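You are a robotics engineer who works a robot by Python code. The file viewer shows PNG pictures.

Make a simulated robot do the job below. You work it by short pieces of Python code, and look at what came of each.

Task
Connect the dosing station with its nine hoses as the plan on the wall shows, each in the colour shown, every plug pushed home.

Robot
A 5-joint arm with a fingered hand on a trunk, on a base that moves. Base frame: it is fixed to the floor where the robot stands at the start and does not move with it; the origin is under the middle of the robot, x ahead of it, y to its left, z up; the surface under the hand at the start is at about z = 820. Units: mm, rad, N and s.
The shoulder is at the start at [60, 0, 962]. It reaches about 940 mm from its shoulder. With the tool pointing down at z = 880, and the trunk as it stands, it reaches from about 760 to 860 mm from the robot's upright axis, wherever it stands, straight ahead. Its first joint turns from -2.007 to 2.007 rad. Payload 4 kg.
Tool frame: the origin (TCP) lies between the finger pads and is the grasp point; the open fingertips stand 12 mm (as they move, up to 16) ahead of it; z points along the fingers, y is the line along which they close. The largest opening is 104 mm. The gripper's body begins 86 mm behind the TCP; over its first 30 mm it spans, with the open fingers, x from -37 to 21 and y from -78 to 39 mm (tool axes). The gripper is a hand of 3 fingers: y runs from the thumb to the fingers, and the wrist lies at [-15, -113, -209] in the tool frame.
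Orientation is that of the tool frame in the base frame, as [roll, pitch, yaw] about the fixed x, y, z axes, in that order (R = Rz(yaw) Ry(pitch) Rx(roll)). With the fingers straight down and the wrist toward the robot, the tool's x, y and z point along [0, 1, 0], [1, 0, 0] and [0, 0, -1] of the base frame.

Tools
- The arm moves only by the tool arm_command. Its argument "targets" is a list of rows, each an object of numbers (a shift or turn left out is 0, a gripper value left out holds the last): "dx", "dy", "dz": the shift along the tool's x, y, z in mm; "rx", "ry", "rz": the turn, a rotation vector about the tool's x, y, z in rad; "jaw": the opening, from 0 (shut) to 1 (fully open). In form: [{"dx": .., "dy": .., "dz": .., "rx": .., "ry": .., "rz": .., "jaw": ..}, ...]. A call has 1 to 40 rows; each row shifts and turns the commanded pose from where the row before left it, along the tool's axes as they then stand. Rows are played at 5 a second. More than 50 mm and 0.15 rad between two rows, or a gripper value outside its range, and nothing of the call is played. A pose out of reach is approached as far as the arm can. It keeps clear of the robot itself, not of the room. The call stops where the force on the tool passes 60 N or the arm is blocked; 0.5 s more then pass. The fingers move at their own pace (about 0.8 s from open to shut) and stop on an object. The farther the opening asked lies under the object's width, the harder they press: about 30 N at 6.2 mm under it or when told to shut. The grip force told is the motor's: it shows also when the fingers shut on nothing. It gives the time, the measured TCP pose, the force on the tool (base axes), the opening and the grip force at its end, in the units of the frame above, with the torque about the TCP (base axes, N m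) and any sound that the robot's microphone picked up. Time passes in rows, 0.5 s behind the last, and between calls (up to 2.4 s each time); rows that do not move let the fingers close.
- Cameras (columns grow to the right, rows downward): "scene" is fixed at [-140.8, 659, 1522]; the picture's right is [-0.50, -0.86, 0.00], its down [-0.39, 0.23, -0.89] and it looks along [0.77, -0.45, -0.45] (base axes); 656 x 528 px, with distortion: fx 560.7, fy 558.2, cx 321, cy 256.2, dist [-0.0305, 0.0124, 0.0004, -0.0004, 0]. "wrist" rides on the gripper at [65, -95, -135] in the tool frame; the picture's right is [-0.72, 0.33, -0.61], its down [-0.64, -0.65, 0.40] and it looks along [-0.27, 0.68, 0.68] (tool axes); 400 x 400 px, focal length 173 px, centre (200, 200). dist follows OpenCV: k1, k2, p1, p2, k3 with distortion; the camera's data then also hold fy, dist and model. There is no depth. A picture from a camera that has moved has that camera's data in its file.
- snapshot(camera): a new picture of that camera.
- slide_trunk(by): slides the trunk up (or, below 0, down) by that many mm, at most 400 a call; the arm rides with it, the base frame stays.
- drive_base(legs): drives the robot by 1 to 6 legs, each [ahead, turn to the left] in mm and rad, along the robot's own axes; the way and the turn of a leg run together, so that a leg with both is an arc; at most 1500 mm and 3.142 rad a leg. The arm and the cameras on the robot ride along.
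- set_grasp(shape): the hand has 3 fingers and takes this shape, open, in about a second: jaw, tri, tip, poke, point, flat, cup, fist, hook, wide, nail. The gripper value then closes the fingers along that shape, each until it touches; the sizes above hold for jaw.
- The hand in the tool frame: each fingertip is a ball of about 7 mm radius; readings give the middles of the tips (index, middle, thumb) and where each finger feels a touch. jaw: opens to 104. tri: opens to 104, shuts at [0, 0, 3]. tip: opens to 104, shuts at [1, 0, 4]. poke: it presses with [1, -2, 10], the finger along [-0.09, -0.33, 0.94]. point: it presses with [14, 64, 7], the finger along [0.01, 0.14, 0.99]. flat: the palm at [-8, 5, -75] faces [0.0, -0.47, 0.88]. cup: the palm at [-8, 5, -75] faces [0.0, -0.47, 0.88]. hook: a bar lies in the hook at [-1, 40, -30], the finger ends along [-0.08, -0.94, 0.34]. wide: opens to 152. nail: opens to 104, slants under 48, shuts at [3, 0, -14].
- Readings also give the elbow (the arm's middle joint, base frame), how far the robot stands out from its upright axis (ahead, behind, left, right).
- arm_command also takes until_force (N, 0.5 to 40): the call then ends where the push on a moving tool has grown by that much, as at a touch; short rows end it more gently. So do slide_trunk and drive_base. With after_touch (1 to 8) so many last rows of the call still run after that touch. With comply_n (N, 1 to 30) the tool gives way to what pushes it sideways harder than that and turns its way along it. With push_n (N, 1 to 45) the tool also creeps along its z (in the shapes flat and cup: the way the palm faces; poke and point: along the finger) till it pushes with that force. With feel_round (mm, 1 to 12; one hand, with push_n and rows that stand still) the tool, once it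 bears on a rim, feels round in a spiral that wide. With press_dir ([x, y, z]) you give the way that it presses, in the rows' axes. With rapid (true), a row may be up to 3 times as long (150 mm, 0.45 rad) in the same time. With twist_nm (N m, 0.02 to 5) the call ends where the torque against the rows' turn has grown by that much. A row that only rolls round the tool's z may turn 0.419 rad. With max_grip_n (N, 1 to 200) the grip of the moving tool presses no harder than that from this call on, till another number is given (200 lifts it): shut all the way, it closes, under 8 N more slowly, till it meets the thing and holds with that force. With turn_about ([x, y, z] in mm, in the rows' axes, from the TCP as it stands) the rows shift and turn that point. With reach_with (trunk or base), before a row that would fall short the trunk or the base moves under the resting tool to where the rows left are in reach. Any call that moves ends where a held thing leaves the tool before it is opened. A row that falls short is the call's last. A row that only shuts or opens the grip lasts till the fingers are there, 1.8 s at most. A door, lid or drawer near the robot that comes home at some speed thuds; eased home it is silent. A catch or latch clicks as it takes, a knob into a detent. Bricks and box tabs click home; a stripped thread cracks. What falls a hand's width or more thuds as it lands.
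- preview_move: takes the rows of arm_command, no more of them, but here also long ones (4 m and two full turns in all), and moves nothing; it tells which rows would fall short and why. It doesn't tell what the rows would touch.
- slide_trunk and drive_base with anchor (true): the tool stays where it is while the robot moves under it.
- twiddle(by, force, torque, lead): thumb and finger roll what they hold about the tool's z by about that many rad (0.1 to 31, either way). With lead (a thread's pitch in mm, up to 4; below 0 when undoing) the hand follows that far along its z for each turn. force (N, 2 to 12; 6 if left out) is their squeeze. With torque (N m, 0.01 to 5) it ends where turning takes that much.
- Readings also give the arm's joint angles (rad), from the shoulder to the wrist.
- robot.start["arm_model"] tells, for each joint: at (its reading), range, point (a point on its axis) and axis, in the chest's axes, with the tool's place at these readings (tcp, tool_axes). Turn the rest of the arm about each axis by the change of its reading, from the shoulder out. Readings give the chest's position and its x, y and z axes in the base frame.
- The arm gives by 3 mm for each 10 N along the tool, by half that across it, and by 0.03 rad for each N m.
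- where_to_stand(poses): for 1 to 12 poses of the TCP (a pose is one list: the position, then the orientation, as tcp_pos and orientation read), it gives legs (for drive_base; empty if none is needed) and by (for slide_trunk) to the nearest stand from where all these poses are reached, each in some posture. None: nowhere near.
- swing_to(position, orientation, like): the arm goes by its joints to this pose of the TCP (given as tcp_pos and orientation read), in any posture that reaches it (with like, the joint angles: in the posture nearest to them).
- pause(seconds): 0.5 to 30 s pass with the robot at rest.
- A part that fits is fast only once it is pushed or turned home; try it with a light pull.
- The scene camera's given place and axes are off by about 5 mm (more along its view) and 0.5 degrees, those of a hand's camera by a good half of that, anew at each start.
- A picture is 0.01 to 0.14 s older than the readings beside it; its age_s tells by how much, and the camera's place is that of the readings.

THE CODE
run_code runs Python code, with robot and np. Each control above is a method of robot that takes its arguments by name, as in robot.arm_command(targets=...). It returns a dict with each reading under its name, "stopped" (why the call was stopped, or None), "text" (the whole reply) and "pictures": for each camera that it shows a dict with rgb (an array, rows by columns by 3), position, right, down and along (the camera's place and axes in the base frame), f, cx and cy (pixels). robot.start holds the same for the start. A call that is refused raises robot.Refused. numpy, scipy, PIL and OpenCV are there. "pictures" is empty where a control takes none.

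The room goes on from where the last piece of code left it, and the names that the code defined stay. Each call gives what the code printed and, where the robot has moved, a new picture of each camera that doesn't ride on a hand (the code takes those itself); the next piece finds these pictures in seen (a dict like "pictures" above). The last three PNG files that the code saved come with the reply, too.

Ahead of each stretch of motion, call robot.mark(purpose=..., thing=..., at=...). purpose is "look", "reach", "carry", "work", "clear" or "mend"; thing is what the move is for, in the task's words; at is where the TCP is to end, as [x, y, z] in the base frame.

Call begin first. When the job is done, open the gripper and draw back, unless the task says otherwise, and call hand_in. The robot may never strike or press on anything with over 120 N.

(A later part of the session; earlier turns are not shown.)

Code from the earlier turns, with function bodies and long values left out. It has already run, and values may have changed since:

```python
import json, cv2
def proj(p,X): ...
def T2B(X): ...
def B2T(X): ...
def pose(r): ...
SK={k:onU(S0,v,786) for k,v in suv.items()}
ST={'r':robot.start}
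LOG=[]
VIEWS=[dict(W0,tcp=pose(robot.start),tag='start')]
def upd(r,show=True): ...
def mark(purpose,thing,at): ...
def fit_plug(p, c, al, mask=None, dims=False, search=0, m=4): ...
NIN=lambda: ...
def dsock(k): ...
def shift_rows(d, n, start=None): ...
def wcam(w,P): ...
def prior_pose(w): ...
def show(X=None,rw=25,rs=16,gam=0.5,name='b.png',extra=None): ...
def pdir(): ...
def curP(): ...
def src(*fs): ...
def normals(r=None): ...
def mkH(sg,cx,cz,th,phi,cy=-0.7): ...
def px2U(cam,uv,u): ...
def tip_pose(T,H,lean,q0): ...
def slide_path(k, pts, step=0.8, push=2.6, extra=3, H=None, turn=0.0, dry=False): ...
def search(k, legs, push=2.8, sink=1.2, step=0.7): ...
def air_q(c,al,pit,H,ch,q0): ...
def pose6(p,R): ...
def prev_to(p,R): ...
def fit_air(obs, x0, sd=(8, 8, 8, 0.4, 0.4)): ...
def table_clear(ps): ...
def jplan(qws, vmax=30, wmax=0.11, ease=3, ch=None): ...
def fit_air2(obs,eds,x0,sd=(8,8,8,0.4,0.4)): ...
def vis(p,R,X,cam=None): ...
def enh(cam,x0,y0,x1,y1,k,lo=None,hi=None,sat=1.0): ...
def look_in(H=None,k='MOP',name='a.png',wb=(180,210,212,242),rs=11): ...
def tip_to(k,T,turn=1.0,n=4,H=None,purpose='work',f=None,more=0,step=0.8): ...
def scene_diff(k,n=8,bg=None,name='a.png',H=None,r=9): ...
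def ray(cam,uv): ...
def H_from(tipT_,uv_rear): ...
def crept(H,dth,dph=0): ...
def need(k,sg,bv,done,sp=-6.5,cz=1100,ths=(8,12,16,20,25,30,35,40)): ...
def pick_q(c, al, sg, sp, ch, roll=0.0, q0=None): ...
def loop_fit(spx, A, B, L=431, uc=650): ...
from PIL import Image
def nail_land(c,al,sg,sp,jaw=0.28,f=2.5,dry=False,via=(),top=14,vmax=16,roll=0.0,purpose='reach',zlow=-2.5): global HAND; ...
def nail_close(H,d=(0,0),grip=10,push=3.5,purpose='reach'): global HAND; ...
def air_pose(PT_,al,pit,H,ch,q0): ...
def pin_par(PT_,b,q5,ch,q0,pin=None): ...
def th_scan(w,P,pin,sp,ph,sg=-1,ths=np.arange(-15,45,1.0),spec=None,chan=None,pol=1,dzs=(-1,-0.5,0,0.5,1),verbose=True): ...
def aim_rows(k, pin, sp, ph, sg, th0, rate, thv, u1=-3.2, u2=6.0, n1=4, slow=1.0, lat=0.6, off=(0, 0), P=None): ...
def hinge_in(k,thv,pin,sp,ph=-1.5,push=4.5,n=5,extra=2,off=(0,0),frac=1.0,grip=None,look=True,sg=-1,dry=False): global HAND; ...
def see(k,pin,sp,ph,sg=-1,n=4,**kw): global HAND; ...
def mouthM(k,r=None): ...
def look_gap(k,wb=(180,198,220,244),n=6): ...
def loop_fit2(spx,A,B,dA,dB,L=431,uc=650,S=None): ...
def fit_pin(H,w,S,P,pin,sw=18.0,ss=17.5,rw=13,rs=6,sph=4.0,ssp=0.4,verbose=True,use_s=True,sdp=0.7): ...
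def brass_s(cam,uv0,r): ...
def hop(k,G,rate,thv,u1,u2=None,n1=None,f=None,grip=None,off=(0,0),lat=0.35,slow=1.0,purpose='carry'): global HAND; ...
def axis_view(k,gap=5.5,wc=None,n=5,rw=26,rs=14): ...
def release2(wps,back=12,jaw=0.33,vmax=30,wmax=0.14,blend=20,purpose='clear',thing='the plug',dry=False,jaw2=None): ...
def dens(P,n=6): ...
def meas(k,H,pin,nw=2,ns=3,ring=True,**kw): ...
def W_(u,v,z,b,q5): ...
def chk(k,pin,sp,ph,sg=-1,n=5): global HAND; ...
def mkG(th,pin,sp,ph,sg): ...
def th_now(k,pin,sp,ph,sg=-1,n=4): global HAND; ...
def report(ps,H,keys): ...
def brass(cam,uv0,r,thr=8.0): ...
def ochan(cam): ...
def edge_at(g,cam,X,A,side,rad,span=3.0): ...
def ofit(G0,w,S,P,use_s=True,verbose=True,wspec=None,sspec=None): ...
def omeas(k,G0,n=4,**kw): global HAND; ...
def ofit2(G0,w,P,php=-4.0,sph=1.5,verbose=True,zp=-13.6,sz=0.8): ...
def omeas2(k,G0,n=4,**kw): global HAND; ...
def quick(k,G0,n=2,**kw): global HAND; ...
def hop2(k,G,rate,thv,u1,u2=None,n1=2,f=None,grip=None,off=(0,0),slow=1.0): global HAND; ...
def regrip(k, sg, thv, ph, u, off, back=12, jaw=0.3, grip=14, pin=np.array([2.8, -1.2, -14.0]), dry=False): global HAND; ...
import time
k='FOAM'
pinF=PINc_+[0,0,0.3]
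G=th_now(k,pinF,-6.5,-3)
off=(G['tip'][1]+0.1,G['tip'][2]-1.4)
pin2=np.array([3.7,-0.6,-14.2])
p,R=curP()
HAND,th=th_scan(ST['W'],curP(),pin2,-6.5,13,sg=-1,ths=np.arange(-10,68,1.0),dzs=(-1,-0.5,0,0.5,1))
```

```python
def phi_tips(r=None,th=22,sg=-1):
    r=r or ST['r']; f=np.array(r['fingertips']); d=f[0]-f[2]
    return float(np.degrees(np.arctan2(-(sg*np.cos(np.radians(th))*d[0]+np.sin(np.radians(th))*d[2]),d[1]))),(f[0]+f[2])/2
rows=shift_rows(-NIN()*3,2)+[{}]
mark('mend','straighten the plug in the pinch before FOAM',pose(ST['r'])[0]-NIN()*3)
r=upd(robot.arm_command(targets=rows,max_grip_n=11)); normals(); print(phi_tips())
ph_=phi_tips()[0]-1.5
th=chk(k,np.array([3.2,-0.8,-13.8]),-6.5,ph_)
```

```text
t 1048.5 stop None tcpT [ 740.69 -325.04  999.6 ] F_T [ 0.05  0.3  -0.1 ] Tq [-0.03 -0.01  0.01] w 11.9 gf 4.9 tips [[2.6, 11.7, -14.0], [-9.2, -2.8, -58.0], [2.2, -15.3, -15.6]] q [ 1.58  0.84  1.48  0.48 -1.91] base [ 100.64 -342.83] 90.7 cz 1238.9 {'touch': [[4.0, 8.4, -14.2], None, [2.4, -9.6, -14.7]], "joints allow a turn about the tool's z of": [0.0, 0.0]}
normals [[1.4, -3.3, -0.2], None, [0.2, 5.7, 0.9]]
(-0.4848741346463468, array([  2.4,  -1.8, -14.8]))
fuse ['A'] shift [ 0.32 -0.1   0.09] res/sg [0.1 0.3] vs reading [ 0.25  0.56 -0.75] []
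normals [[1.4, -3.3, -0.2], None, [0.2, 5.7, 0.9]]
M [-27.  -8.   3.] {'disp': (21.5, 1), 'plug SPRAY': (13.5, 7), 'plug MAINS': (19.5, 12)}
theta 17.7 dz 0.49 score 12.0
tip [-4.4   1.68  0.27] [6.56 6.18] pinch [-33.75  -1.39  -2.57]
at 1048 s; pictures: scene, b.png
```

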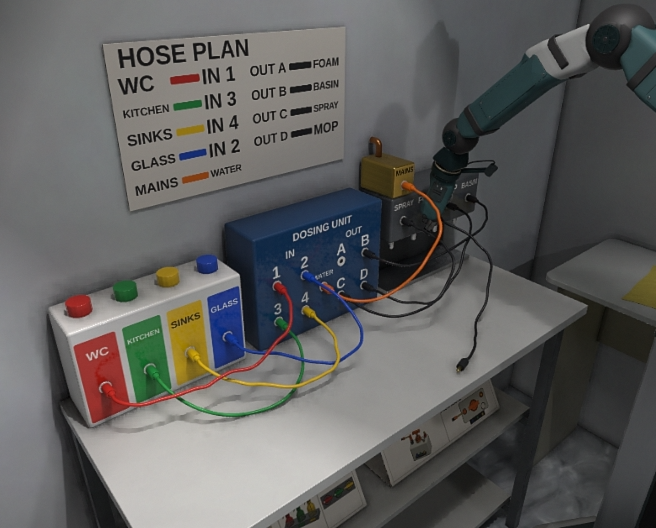

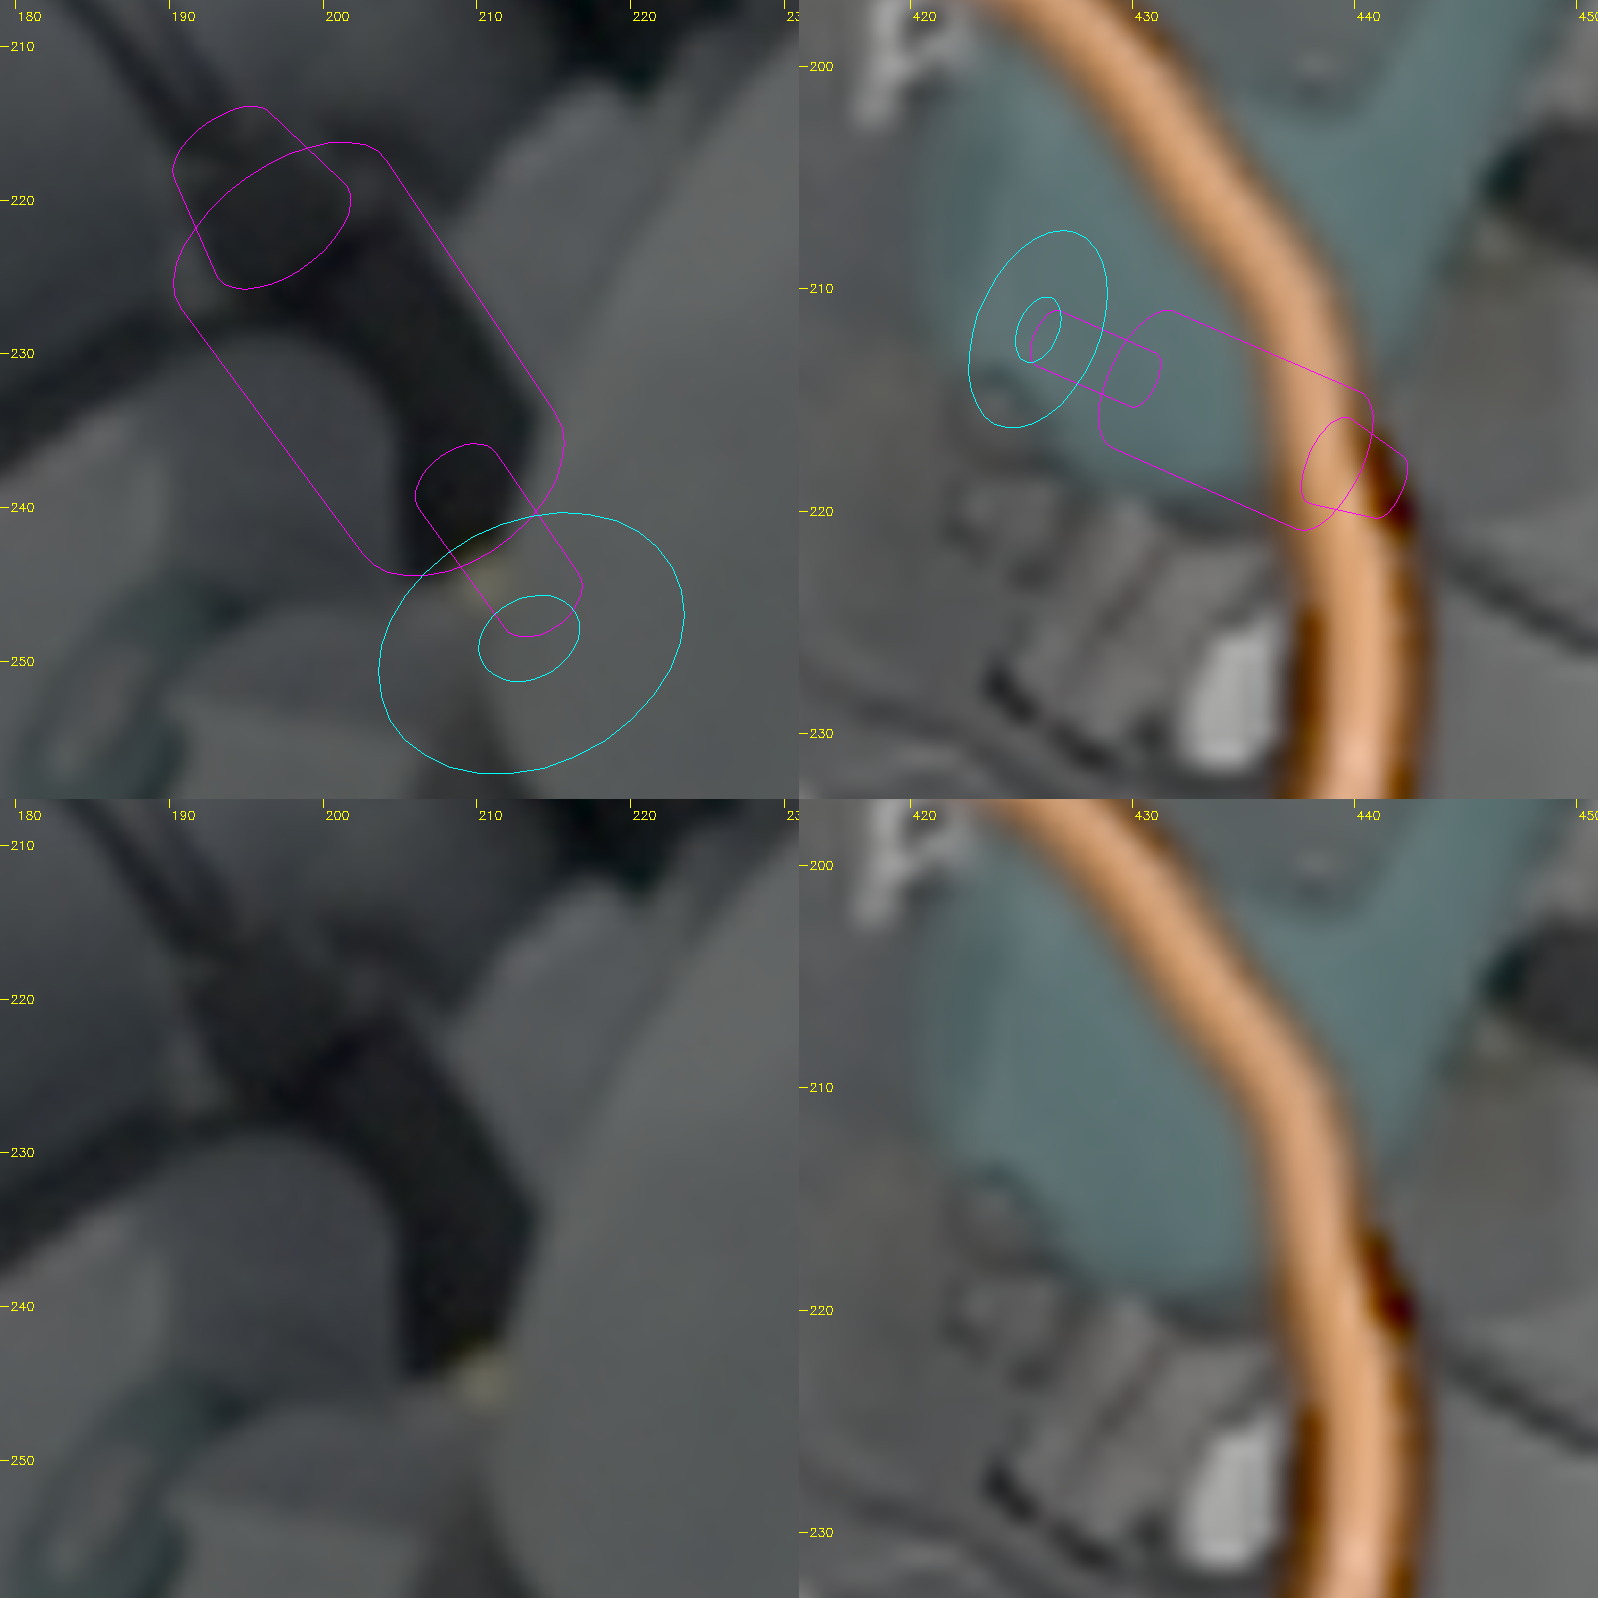

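```python
t0=time.time(); G=th_now(k,pinF,-6.5,-3); G['wall']=t0; th1=G['th']
assert 0<=th1<25
r=hop2(k,G,-1.5,max(th1+1,13),u1=-3.5,n1=3,grip=22,off=(-0.2,-1.3)); print(phi_tips(th=th1))
G=th_now(k,pinF,-6.5,-3); th2=G['th']
assert abs(G['tip'][1])<5 and abs(G['tip'][2])<6
r=hop(k,G,-0.7,max(th1+1,13),u1=-2.5,u2=5.5,n1=2,f=2.5,off=(-0.2,-1.3)); print(phi_tips(th=th2))
th=chk(k,G['pin'],-6.5,-3)
```

```text
t 1048.5 theta 16.6 pin [  2.9  -0.9 -13.1] tip [-4.12  1.57  1.08] dir [6.55 7.72]
  hop 1049.5 lat 2.4 3 rows F [-0.4  0.1 -1. ] w 11.3 9.8 
(-2.3400304054639234, array([  2.95,  -1.05, -14.65]))
  t 1049.5 theta 16.7 pin [  2.9  -0.9 -13.3] tip [-3.06 -0.98 -2.25] dir [0.64 1.09]
  hop 1052.2 10 rows F [-2.  -0.2  0.4] w 10.0 14.1 q5 -1.796 stopped in row 10: the force o
(-1.4242124333476076, array([  3.2 ,  -1.3 , -14.55]))
fuse ['A'] shift [-0.06  0.31  0.45] res/sg [ 0.3 -0.1] vs reading [0.04 0.14 0.26] []
normals [[-0.3, -4.3, -0.4], None, [-0.8, 4.8, 0.0]]
M [  1.  12. -30.] {'disp': (10.9, 3), 'mains': (19.8, 12), 'plug SPRAY': (11.0, 7), 'plug MAINS': (16.7, 12)}
theta 19.7 dz 0.5 score 12.2
tip [ 2.24 -2.23 -4.02] [-1.85 -1.59] pinch [-27.39  -0.99  -2.83]
at 1052 s; pictures: scene, b.png
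```

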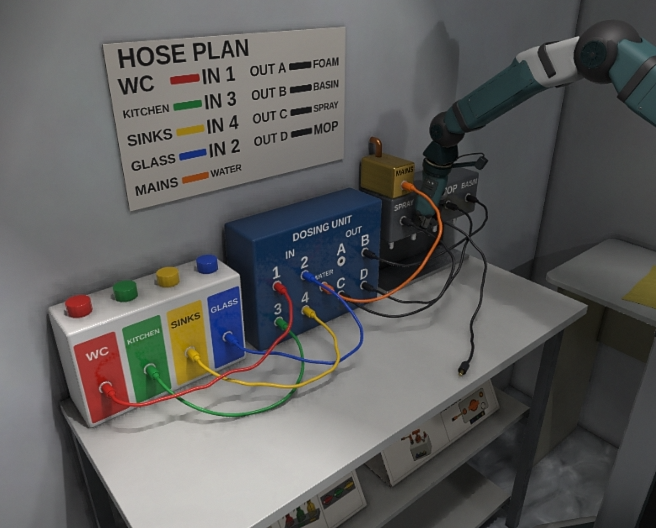

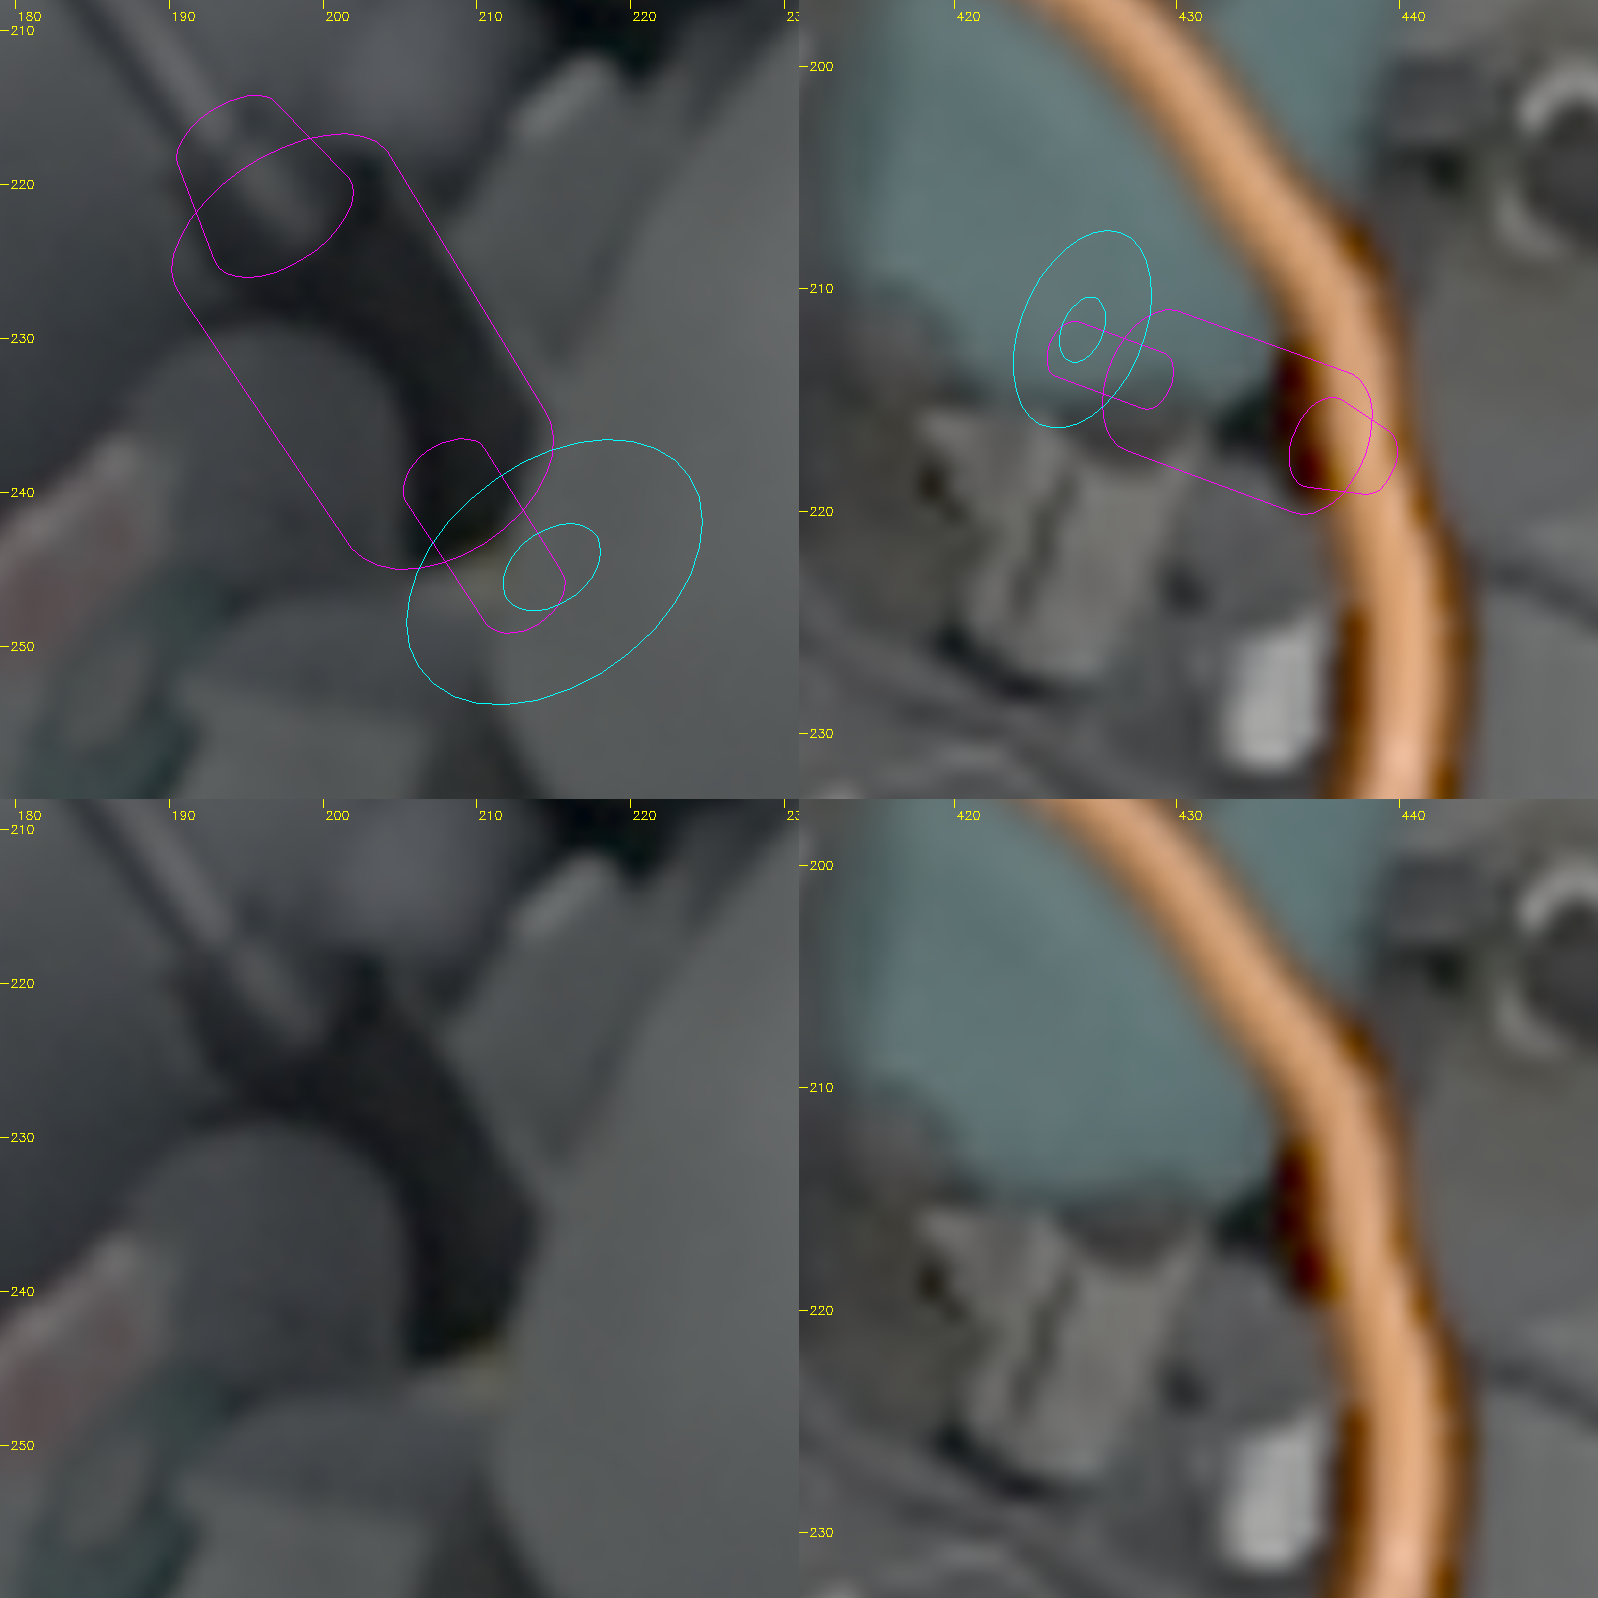

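```python
pA=B2T(pose(ST['r'])[0])
mark('work','push the plug into FOAM',pose(ST['r'])[0]+NIN()*4)
r=upd(robot.arm_command(targets=[{}]*4,push_n=5,press_dir=pdir(),max_grip_n=22)); print(B2T(pose(r)[0])-pA,phi_tips(th=17),r.get('heard'))
th=chk(k,G['pin'],-6.5,-3)
```

```text
t 1053.2 stop None tcpT [ 745.8  -324.72  997.9 ] F_T [-3.45 -1.39  1.1 ] Tq [ 0.04 -0.08 -0.02] w 9.5 gf 22.1 tips [[4.1, 11.5, -13.4], [-9.1, -2.8, -59.8], [3.3, -13.8, -15.3]] q [ 1.58  0.93  1.28  0.71 -1.79] base [ 100.62 -342.93] 90.7 cz 1239.3 {'mean force': [-2.25, -2.24, 0.99], 'touch': [[4.0, 7.5, -14.4], None, [2.4, -9.2, -14.5]], "joints allow a turn about the tool's z of": [0.0, 0.0]}
[ 0.87 -0.24  0.5 ] (0.4745195129882749, array([  3.7 ,  -1.15, -14.35])) None
fuse ['A'] shift [-0.09  0.36  0.53] res/sg [ 0.3 -0.1] vs reading [-0.43 -0.16 -0.14] []
normals [[-0.1, -4.0, -1.0], None, [-0.9, 4.6, 0.8]]
M [ 12. -11. -19.] {'disp': (10.5, 3), 'mains': (19.4, 12), 'plug SPRAY': (11.3, 7), 'plug MAINS': (16.9, 12)}
theta 18.0 dz 0.5 score 12.7
tip [ 2.67 -2.26 -3.23] [-0.88 -0.25] pinch [-26.98  -1.52  -2.73]
at 1053 s; pictures: scene, b.png
```

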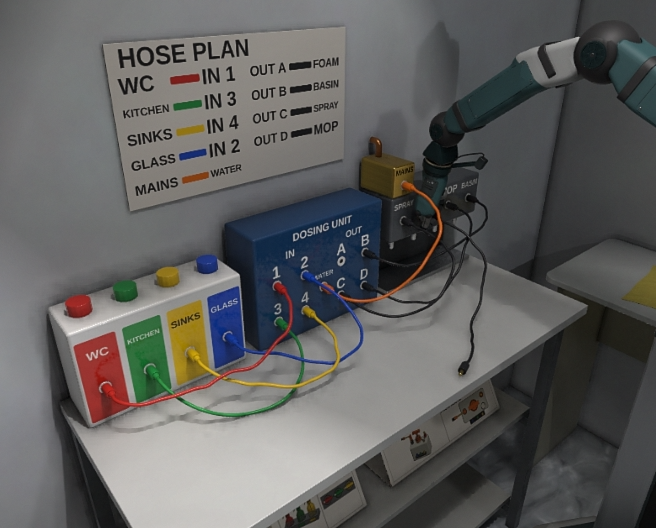

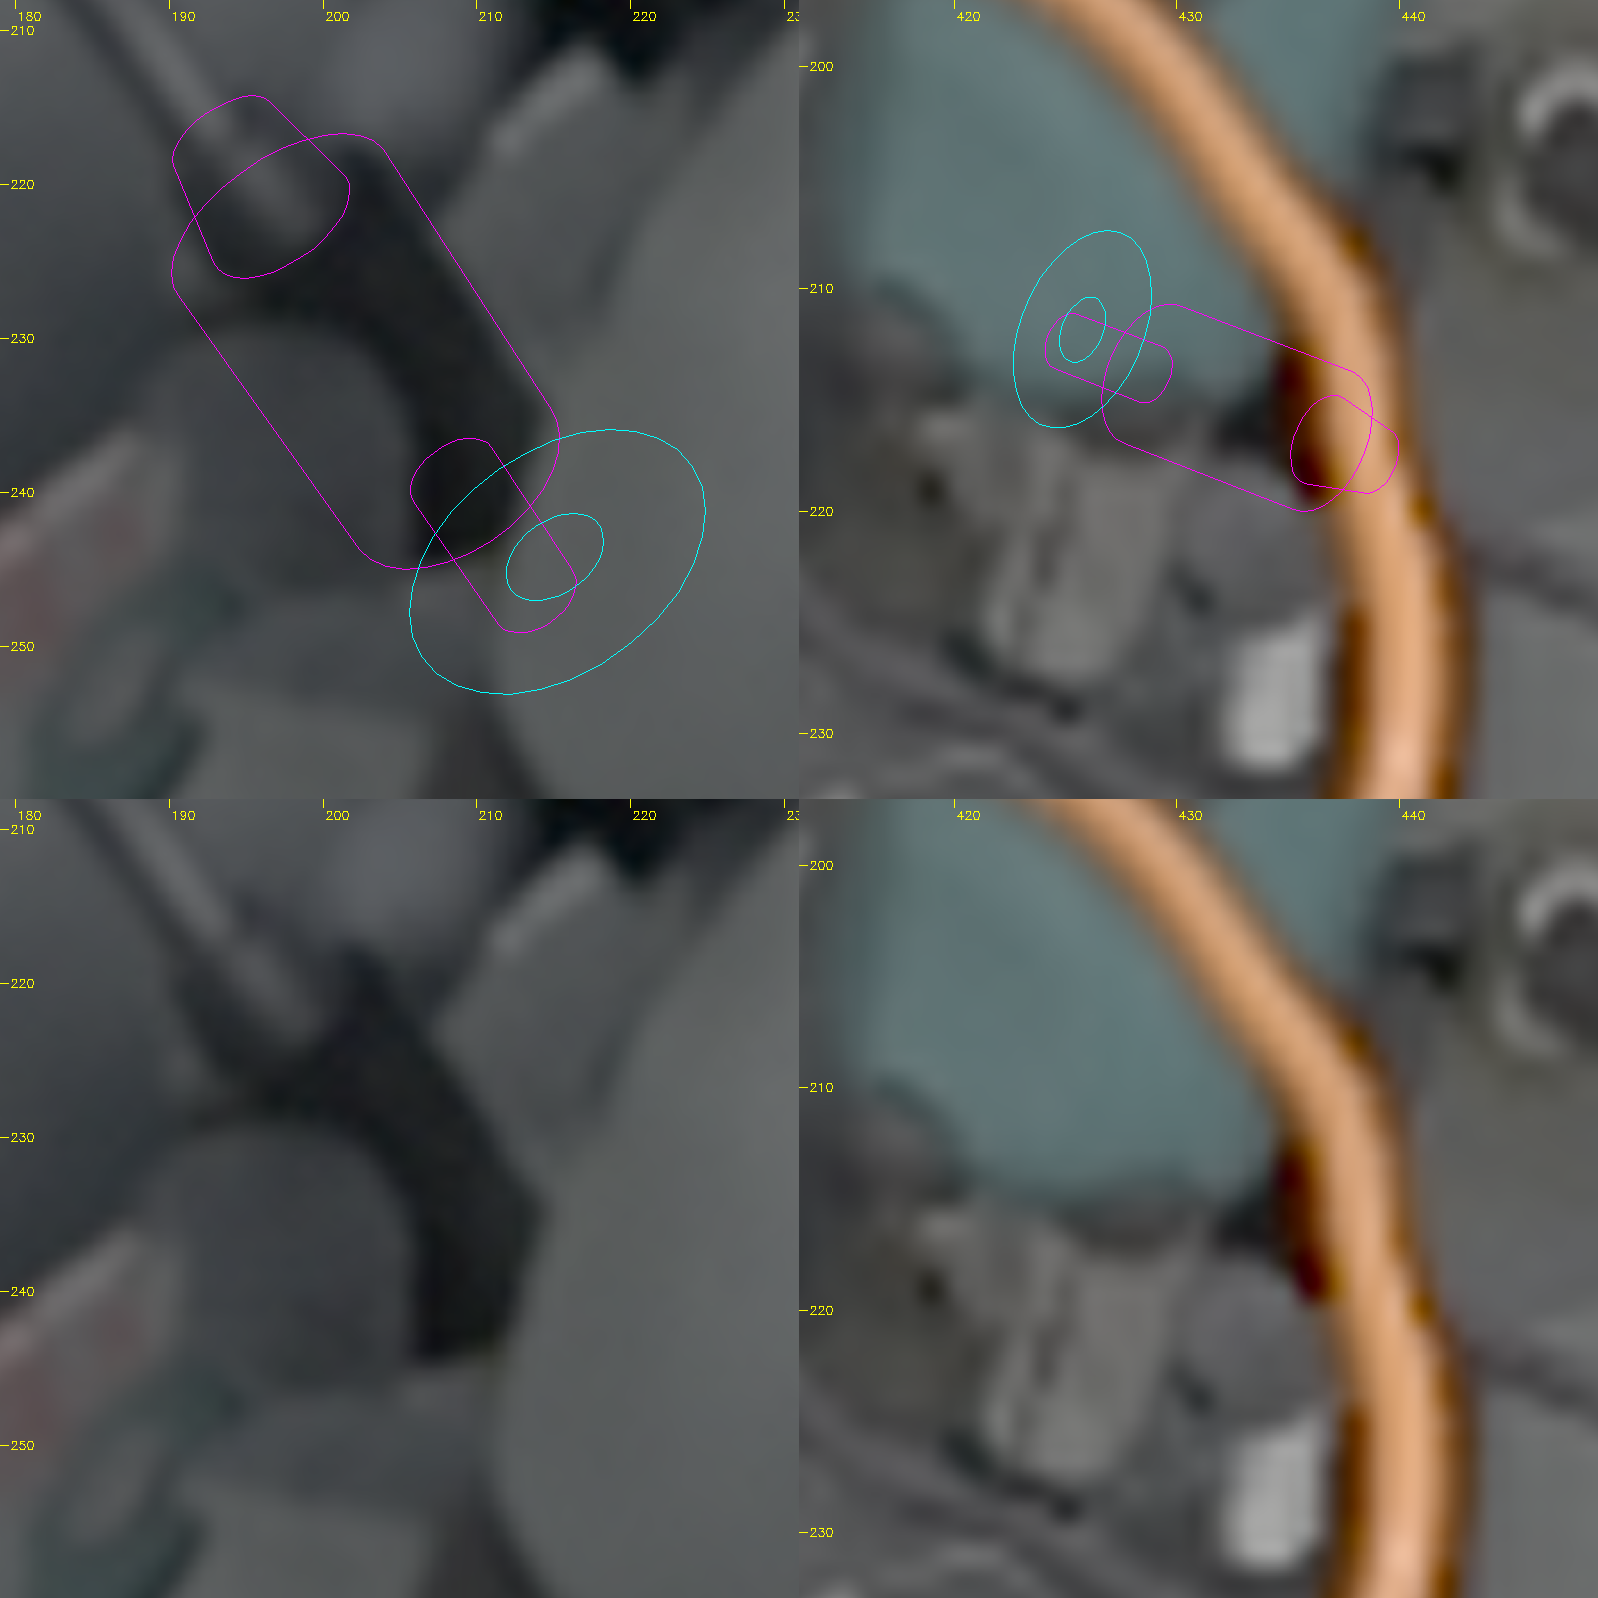

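```python
def panel_img(w,k,vr=(-110,60),zr=(-45,60),res=6,du=0):
    cam=wcam(w,w.get('P') or prior_pose(w)); vs=np.arange(vr[1],vr[0],-1/res); zs=np.arange(zr[1],zr[0],-1/res); V,Z=np.meshgrid(vs,zs)
    nT=B2T(NIN()); U=du-V*nT[1]/nT[0]
    X=T2B(SK[k]+np.stack([U,V,Z],-1).reshape(-1,3)); uv=proj(cam,X).reshape(*V.shape,2).astype(np.float32)
    im=cv2.remap(cam['rgb'].astype(np.float32),uv[...,0],uv[...,1],cv2.INTER_CUBIC); im=(np.clip(im/255,0,1)**0.55*255).astype(np.uint8)
    for v_ in range(int(np.ceil(vr[0]/10))*10,vr[1],10):
        for z_ in range(int(np.ceil(zr[0]/10))*10,zr[1],10): cv2.circle(im,(int((vr[1]-v_)*res),int((zr[1]-z_)*res)),1,(255,255,0),-1)
    for rad in (3.7,11.2): cv2.circle(im,(int(vr[1]*res),int(zr[1]*res)),int(rad*res),(0,255,255),1)
    return im
print([(i,w['tag'],w['read']['t']) for i,w in list(enumerate(VIEWS))[-12:]])
sel=[w for w in VIEWS[-12:] if w['read']['t'] in (1041.9,1047.1,1052.2,1053.2)]
sel=[[w for w in sel if w['read']['t']==t][0] for t in (1041.9,1047.1,1052.2,1053.2)]
ims=[panel_img(w,'FOAM',vr=(-100,40),zr=(-40,55),res=6) for w in sel]
Image.fromarray(np.vstack([np.hstack(ims[:2]),np.hstack(ims[2:])])).save('a.png')
```

```text
[(396, 'closed', 1027.5), (397, 'held', 1031.8), (398, 'at FOAM', 1035.9), (399, 'at FOAM', 1035.9), (400, 'at FOAM', 1041.9), (401, 'at FOAM', 1041.9), (402, 'at FOAM', 1047.1), (403, 'at FOAM', 1048.5), (404, 'at FOAM', 1048.5), (405, 'at FOAM', 1049.5), (406, 'at FOAM', 1052.2), (407, 'at FOAM', 1053.2)]
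at 1053 s; pictures: a.png
```

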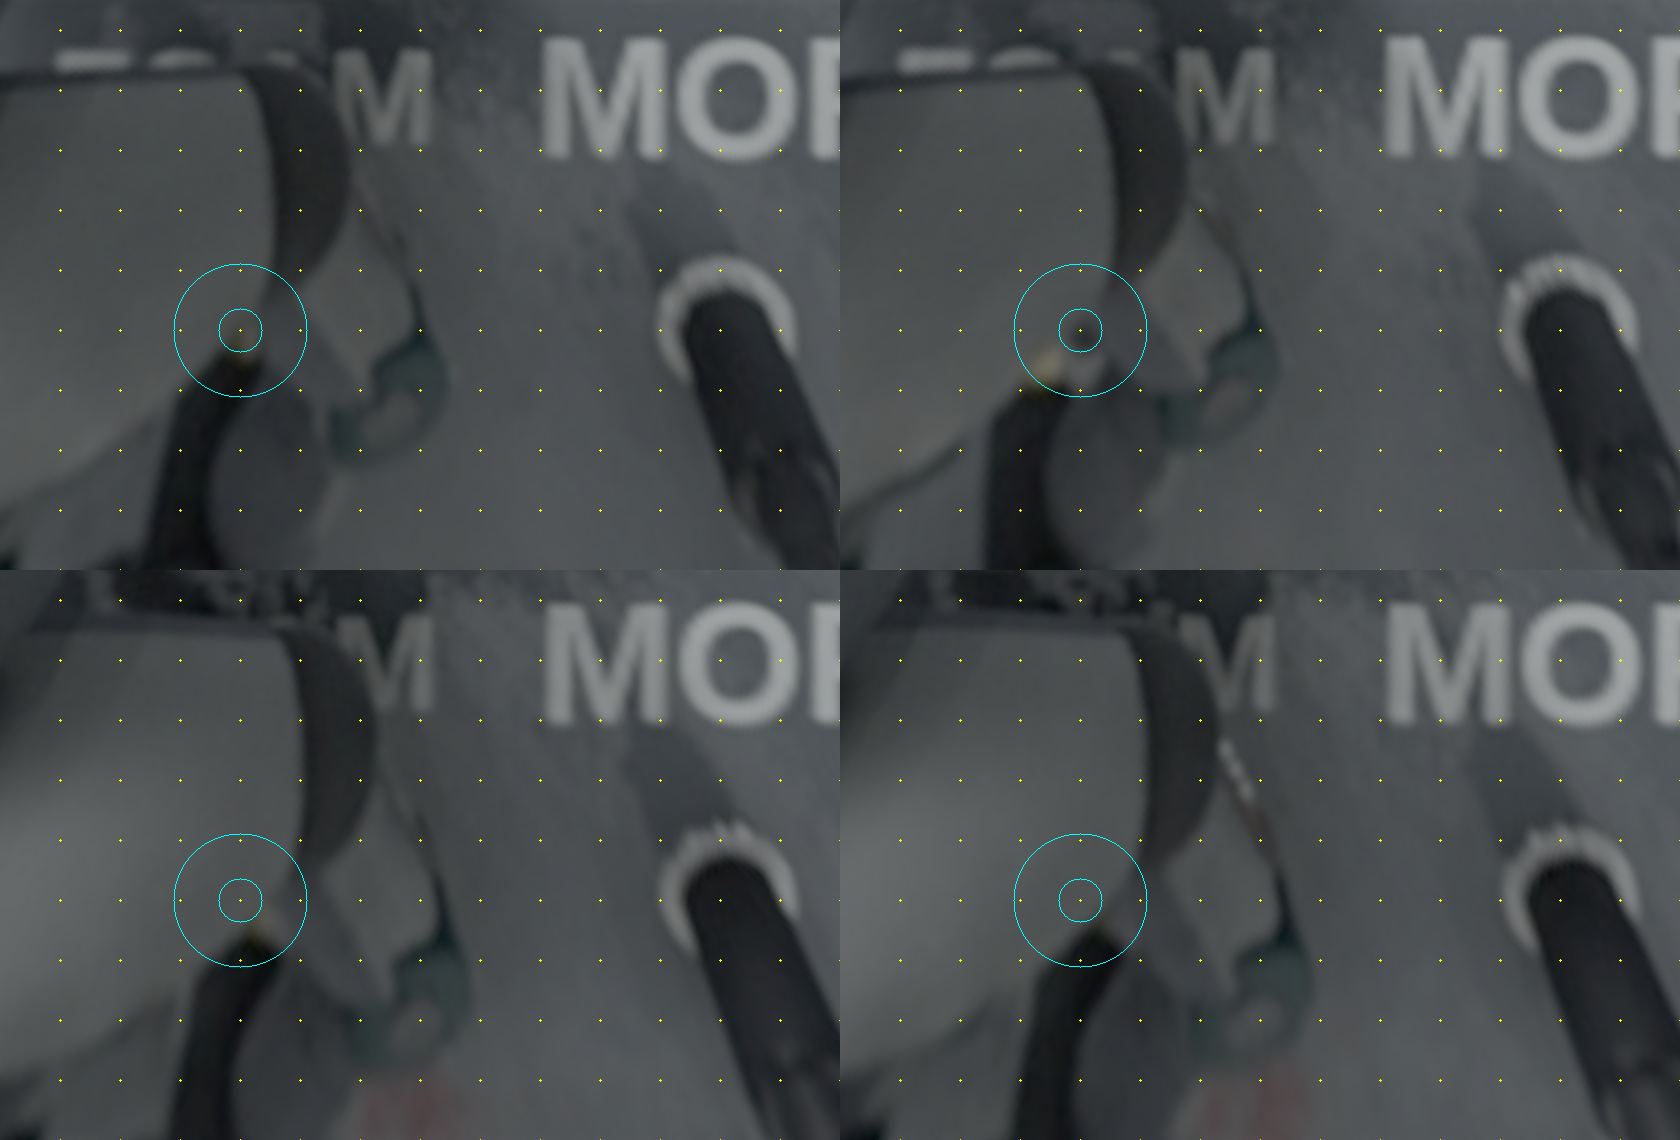

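```python
pA=B2T(pose(ST['r'])[0]); HAND=mkG(16,pinF,-6.5,-3,-1)
rows=shift_rows(T2B([0,-0.5,1.3]),2)+[{}]*3
mark('work','push the plug into FOAM',pose(ST['r'])[0]+NIN()*4)
r=upd(robot.arm_command(targets=rows,push_n=5.5,press_dir=pdir(),max_grip_n=18)); print(B2T(pose(r)[0])-pA,phi_tips(th=17),r.get('heard'))
th=chk(k,G['pin'],-6.5,-3)
```

```text
t 1054.4 stop None tcpT [ 747.7 -324.2  998.9] F_T [-1.04 -2.77  2.3 ] Tq [ 0.06 -0.12 -0.08] w 9.5 gf 17.9 tips [[8.5, 11.4, -13.2], [-9.1, -2.8, -59.8], [4.4, -13.3, -14.6]] q [ 1.58  0.93  1.27  0.72 -1.79] base [ 100.62 -342.93] 90.7 cz 1239.4 {'mean force': [-2.28, -1.79, 1.04], 'touch': [[8.3, 6.8, -14.4], None, [4.4, -8.6, -14.9]], "joints allow a turn about the tool's z of": [0.0, 0.0]}
[1.9  0.52 1.  ] (8.091356766803434, array([  6.45,  -0.95, -13.9 ])) None
fuse ['A'] shift [0.06 0.36 0.65] res/sg [ 0.4 -0. ] vs reading [ 0.13 -0.75  0.72] []
normals [[-0.2, -4.6, -1.2], None, [0.0, 4.7, -0.3]]
M [ 14. -69. -39.] {'disp': (8.0, 3), 'mains': (17.1, 12), 'plug SPRAY': (12.5, 7), 'plug MAINS': (15.3, 12)}
theta 17.3 dz 0.5 score 10.6
tip [ 5.11 -2.12 -1.06] [-0.45  0.38] pinch [-24.54  -1.6   -0.88]
at 1054 s; pictures: scene, b.png
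```

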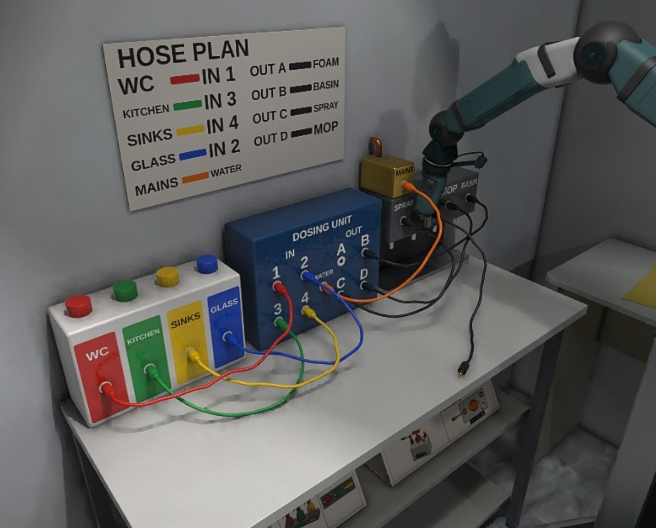

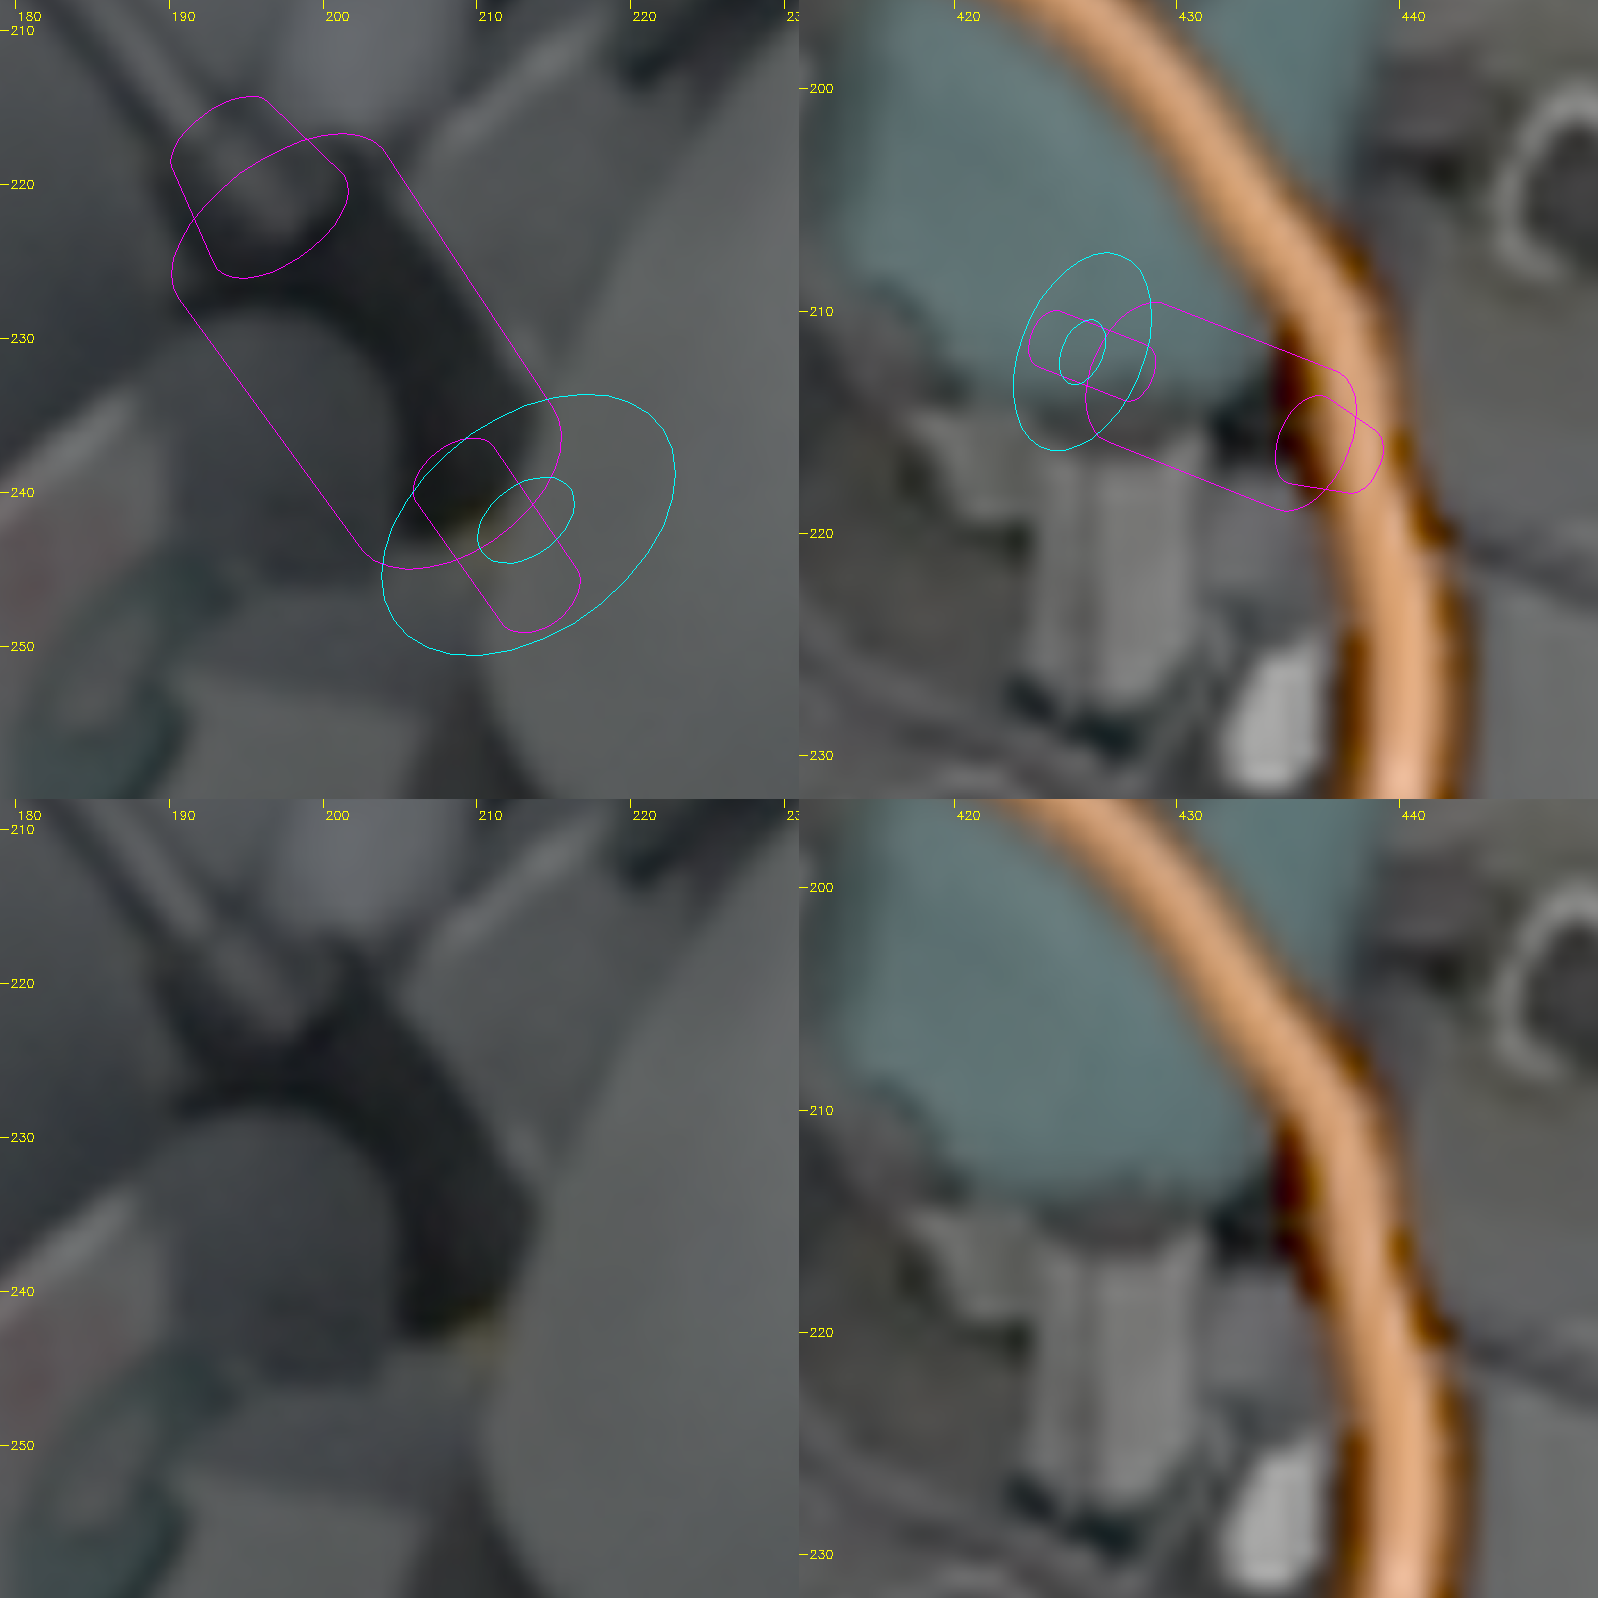

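```python
pA=B2T(pose(ST['r'])[0]); HAND=mkG(16,pinF,-6.5,-3,-1)
rows=shift_rows(T2B([0,0.6,-0.5]),1)+[{}]*4
mark('work','push the plug into FOAM',pose(ST['r'])[0]+NIN()*3)
r=upd(robot.arm_command(targets=rows,push_n=3.5,press_dir=pdir(),max_grip_n=12)); print(B2T(pose(r)[0])-pA,phi_tips(th=17),r.get('heard'))
th=chk(k,G['pin'],-6.5,-3)
```

```text
t 1055.6 stop None tcpT [ 747.78 -323.71  998.  ] F_T [-4.68 -0.19  1.  ] Tq [-0.   -0.02  0.02] w 9.9 gf 12.7 tips [[4.0, 12.3, -13.5], [-9.1, -2.8, -59.8], [4.4, -13.3, -14.6]] q [ 1.58  0.94  1.27  0.72 -1.79] base [ 100.64 -342.83] 90.7 cz 1239.3 {'mean force': [-3.65, -1.32, 0.19], 'touch': [[4.1, 7.7, -14.3], None, [2.7, -8.9, -15.0]], "joints allow a turn about the tool's z of": [0.0, 0.0]}
[ 0.08  0.49 -0.9 ] (-1.575529399903718, array([  4.2 ,  -0.5 , -14.05])) None
fuse ['A'] shift [0.17 0.17 0.39] res/sg [0.3 0.1] vs reading [-0.1  -0.13  0.11] []
normals [[0.1, -4.6, -0.8], None, [-1.7, 4.4, -0.4]]
M [-12.  56.  -9.] {'disp': (8.3, 3), 'mains': (17.0, 12), 'plug SPRAY': (10.7, 7), 'plug MAINS': (14.9, 12)}
theta 21.1 dz 0.45 score 12.3
tip [ 4.9  -2.14 -4.13] [-2.68 -2.76] pinch [-24.67  -0.5   -2.37]
at 1056 s; pictures: scene, b.png
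```

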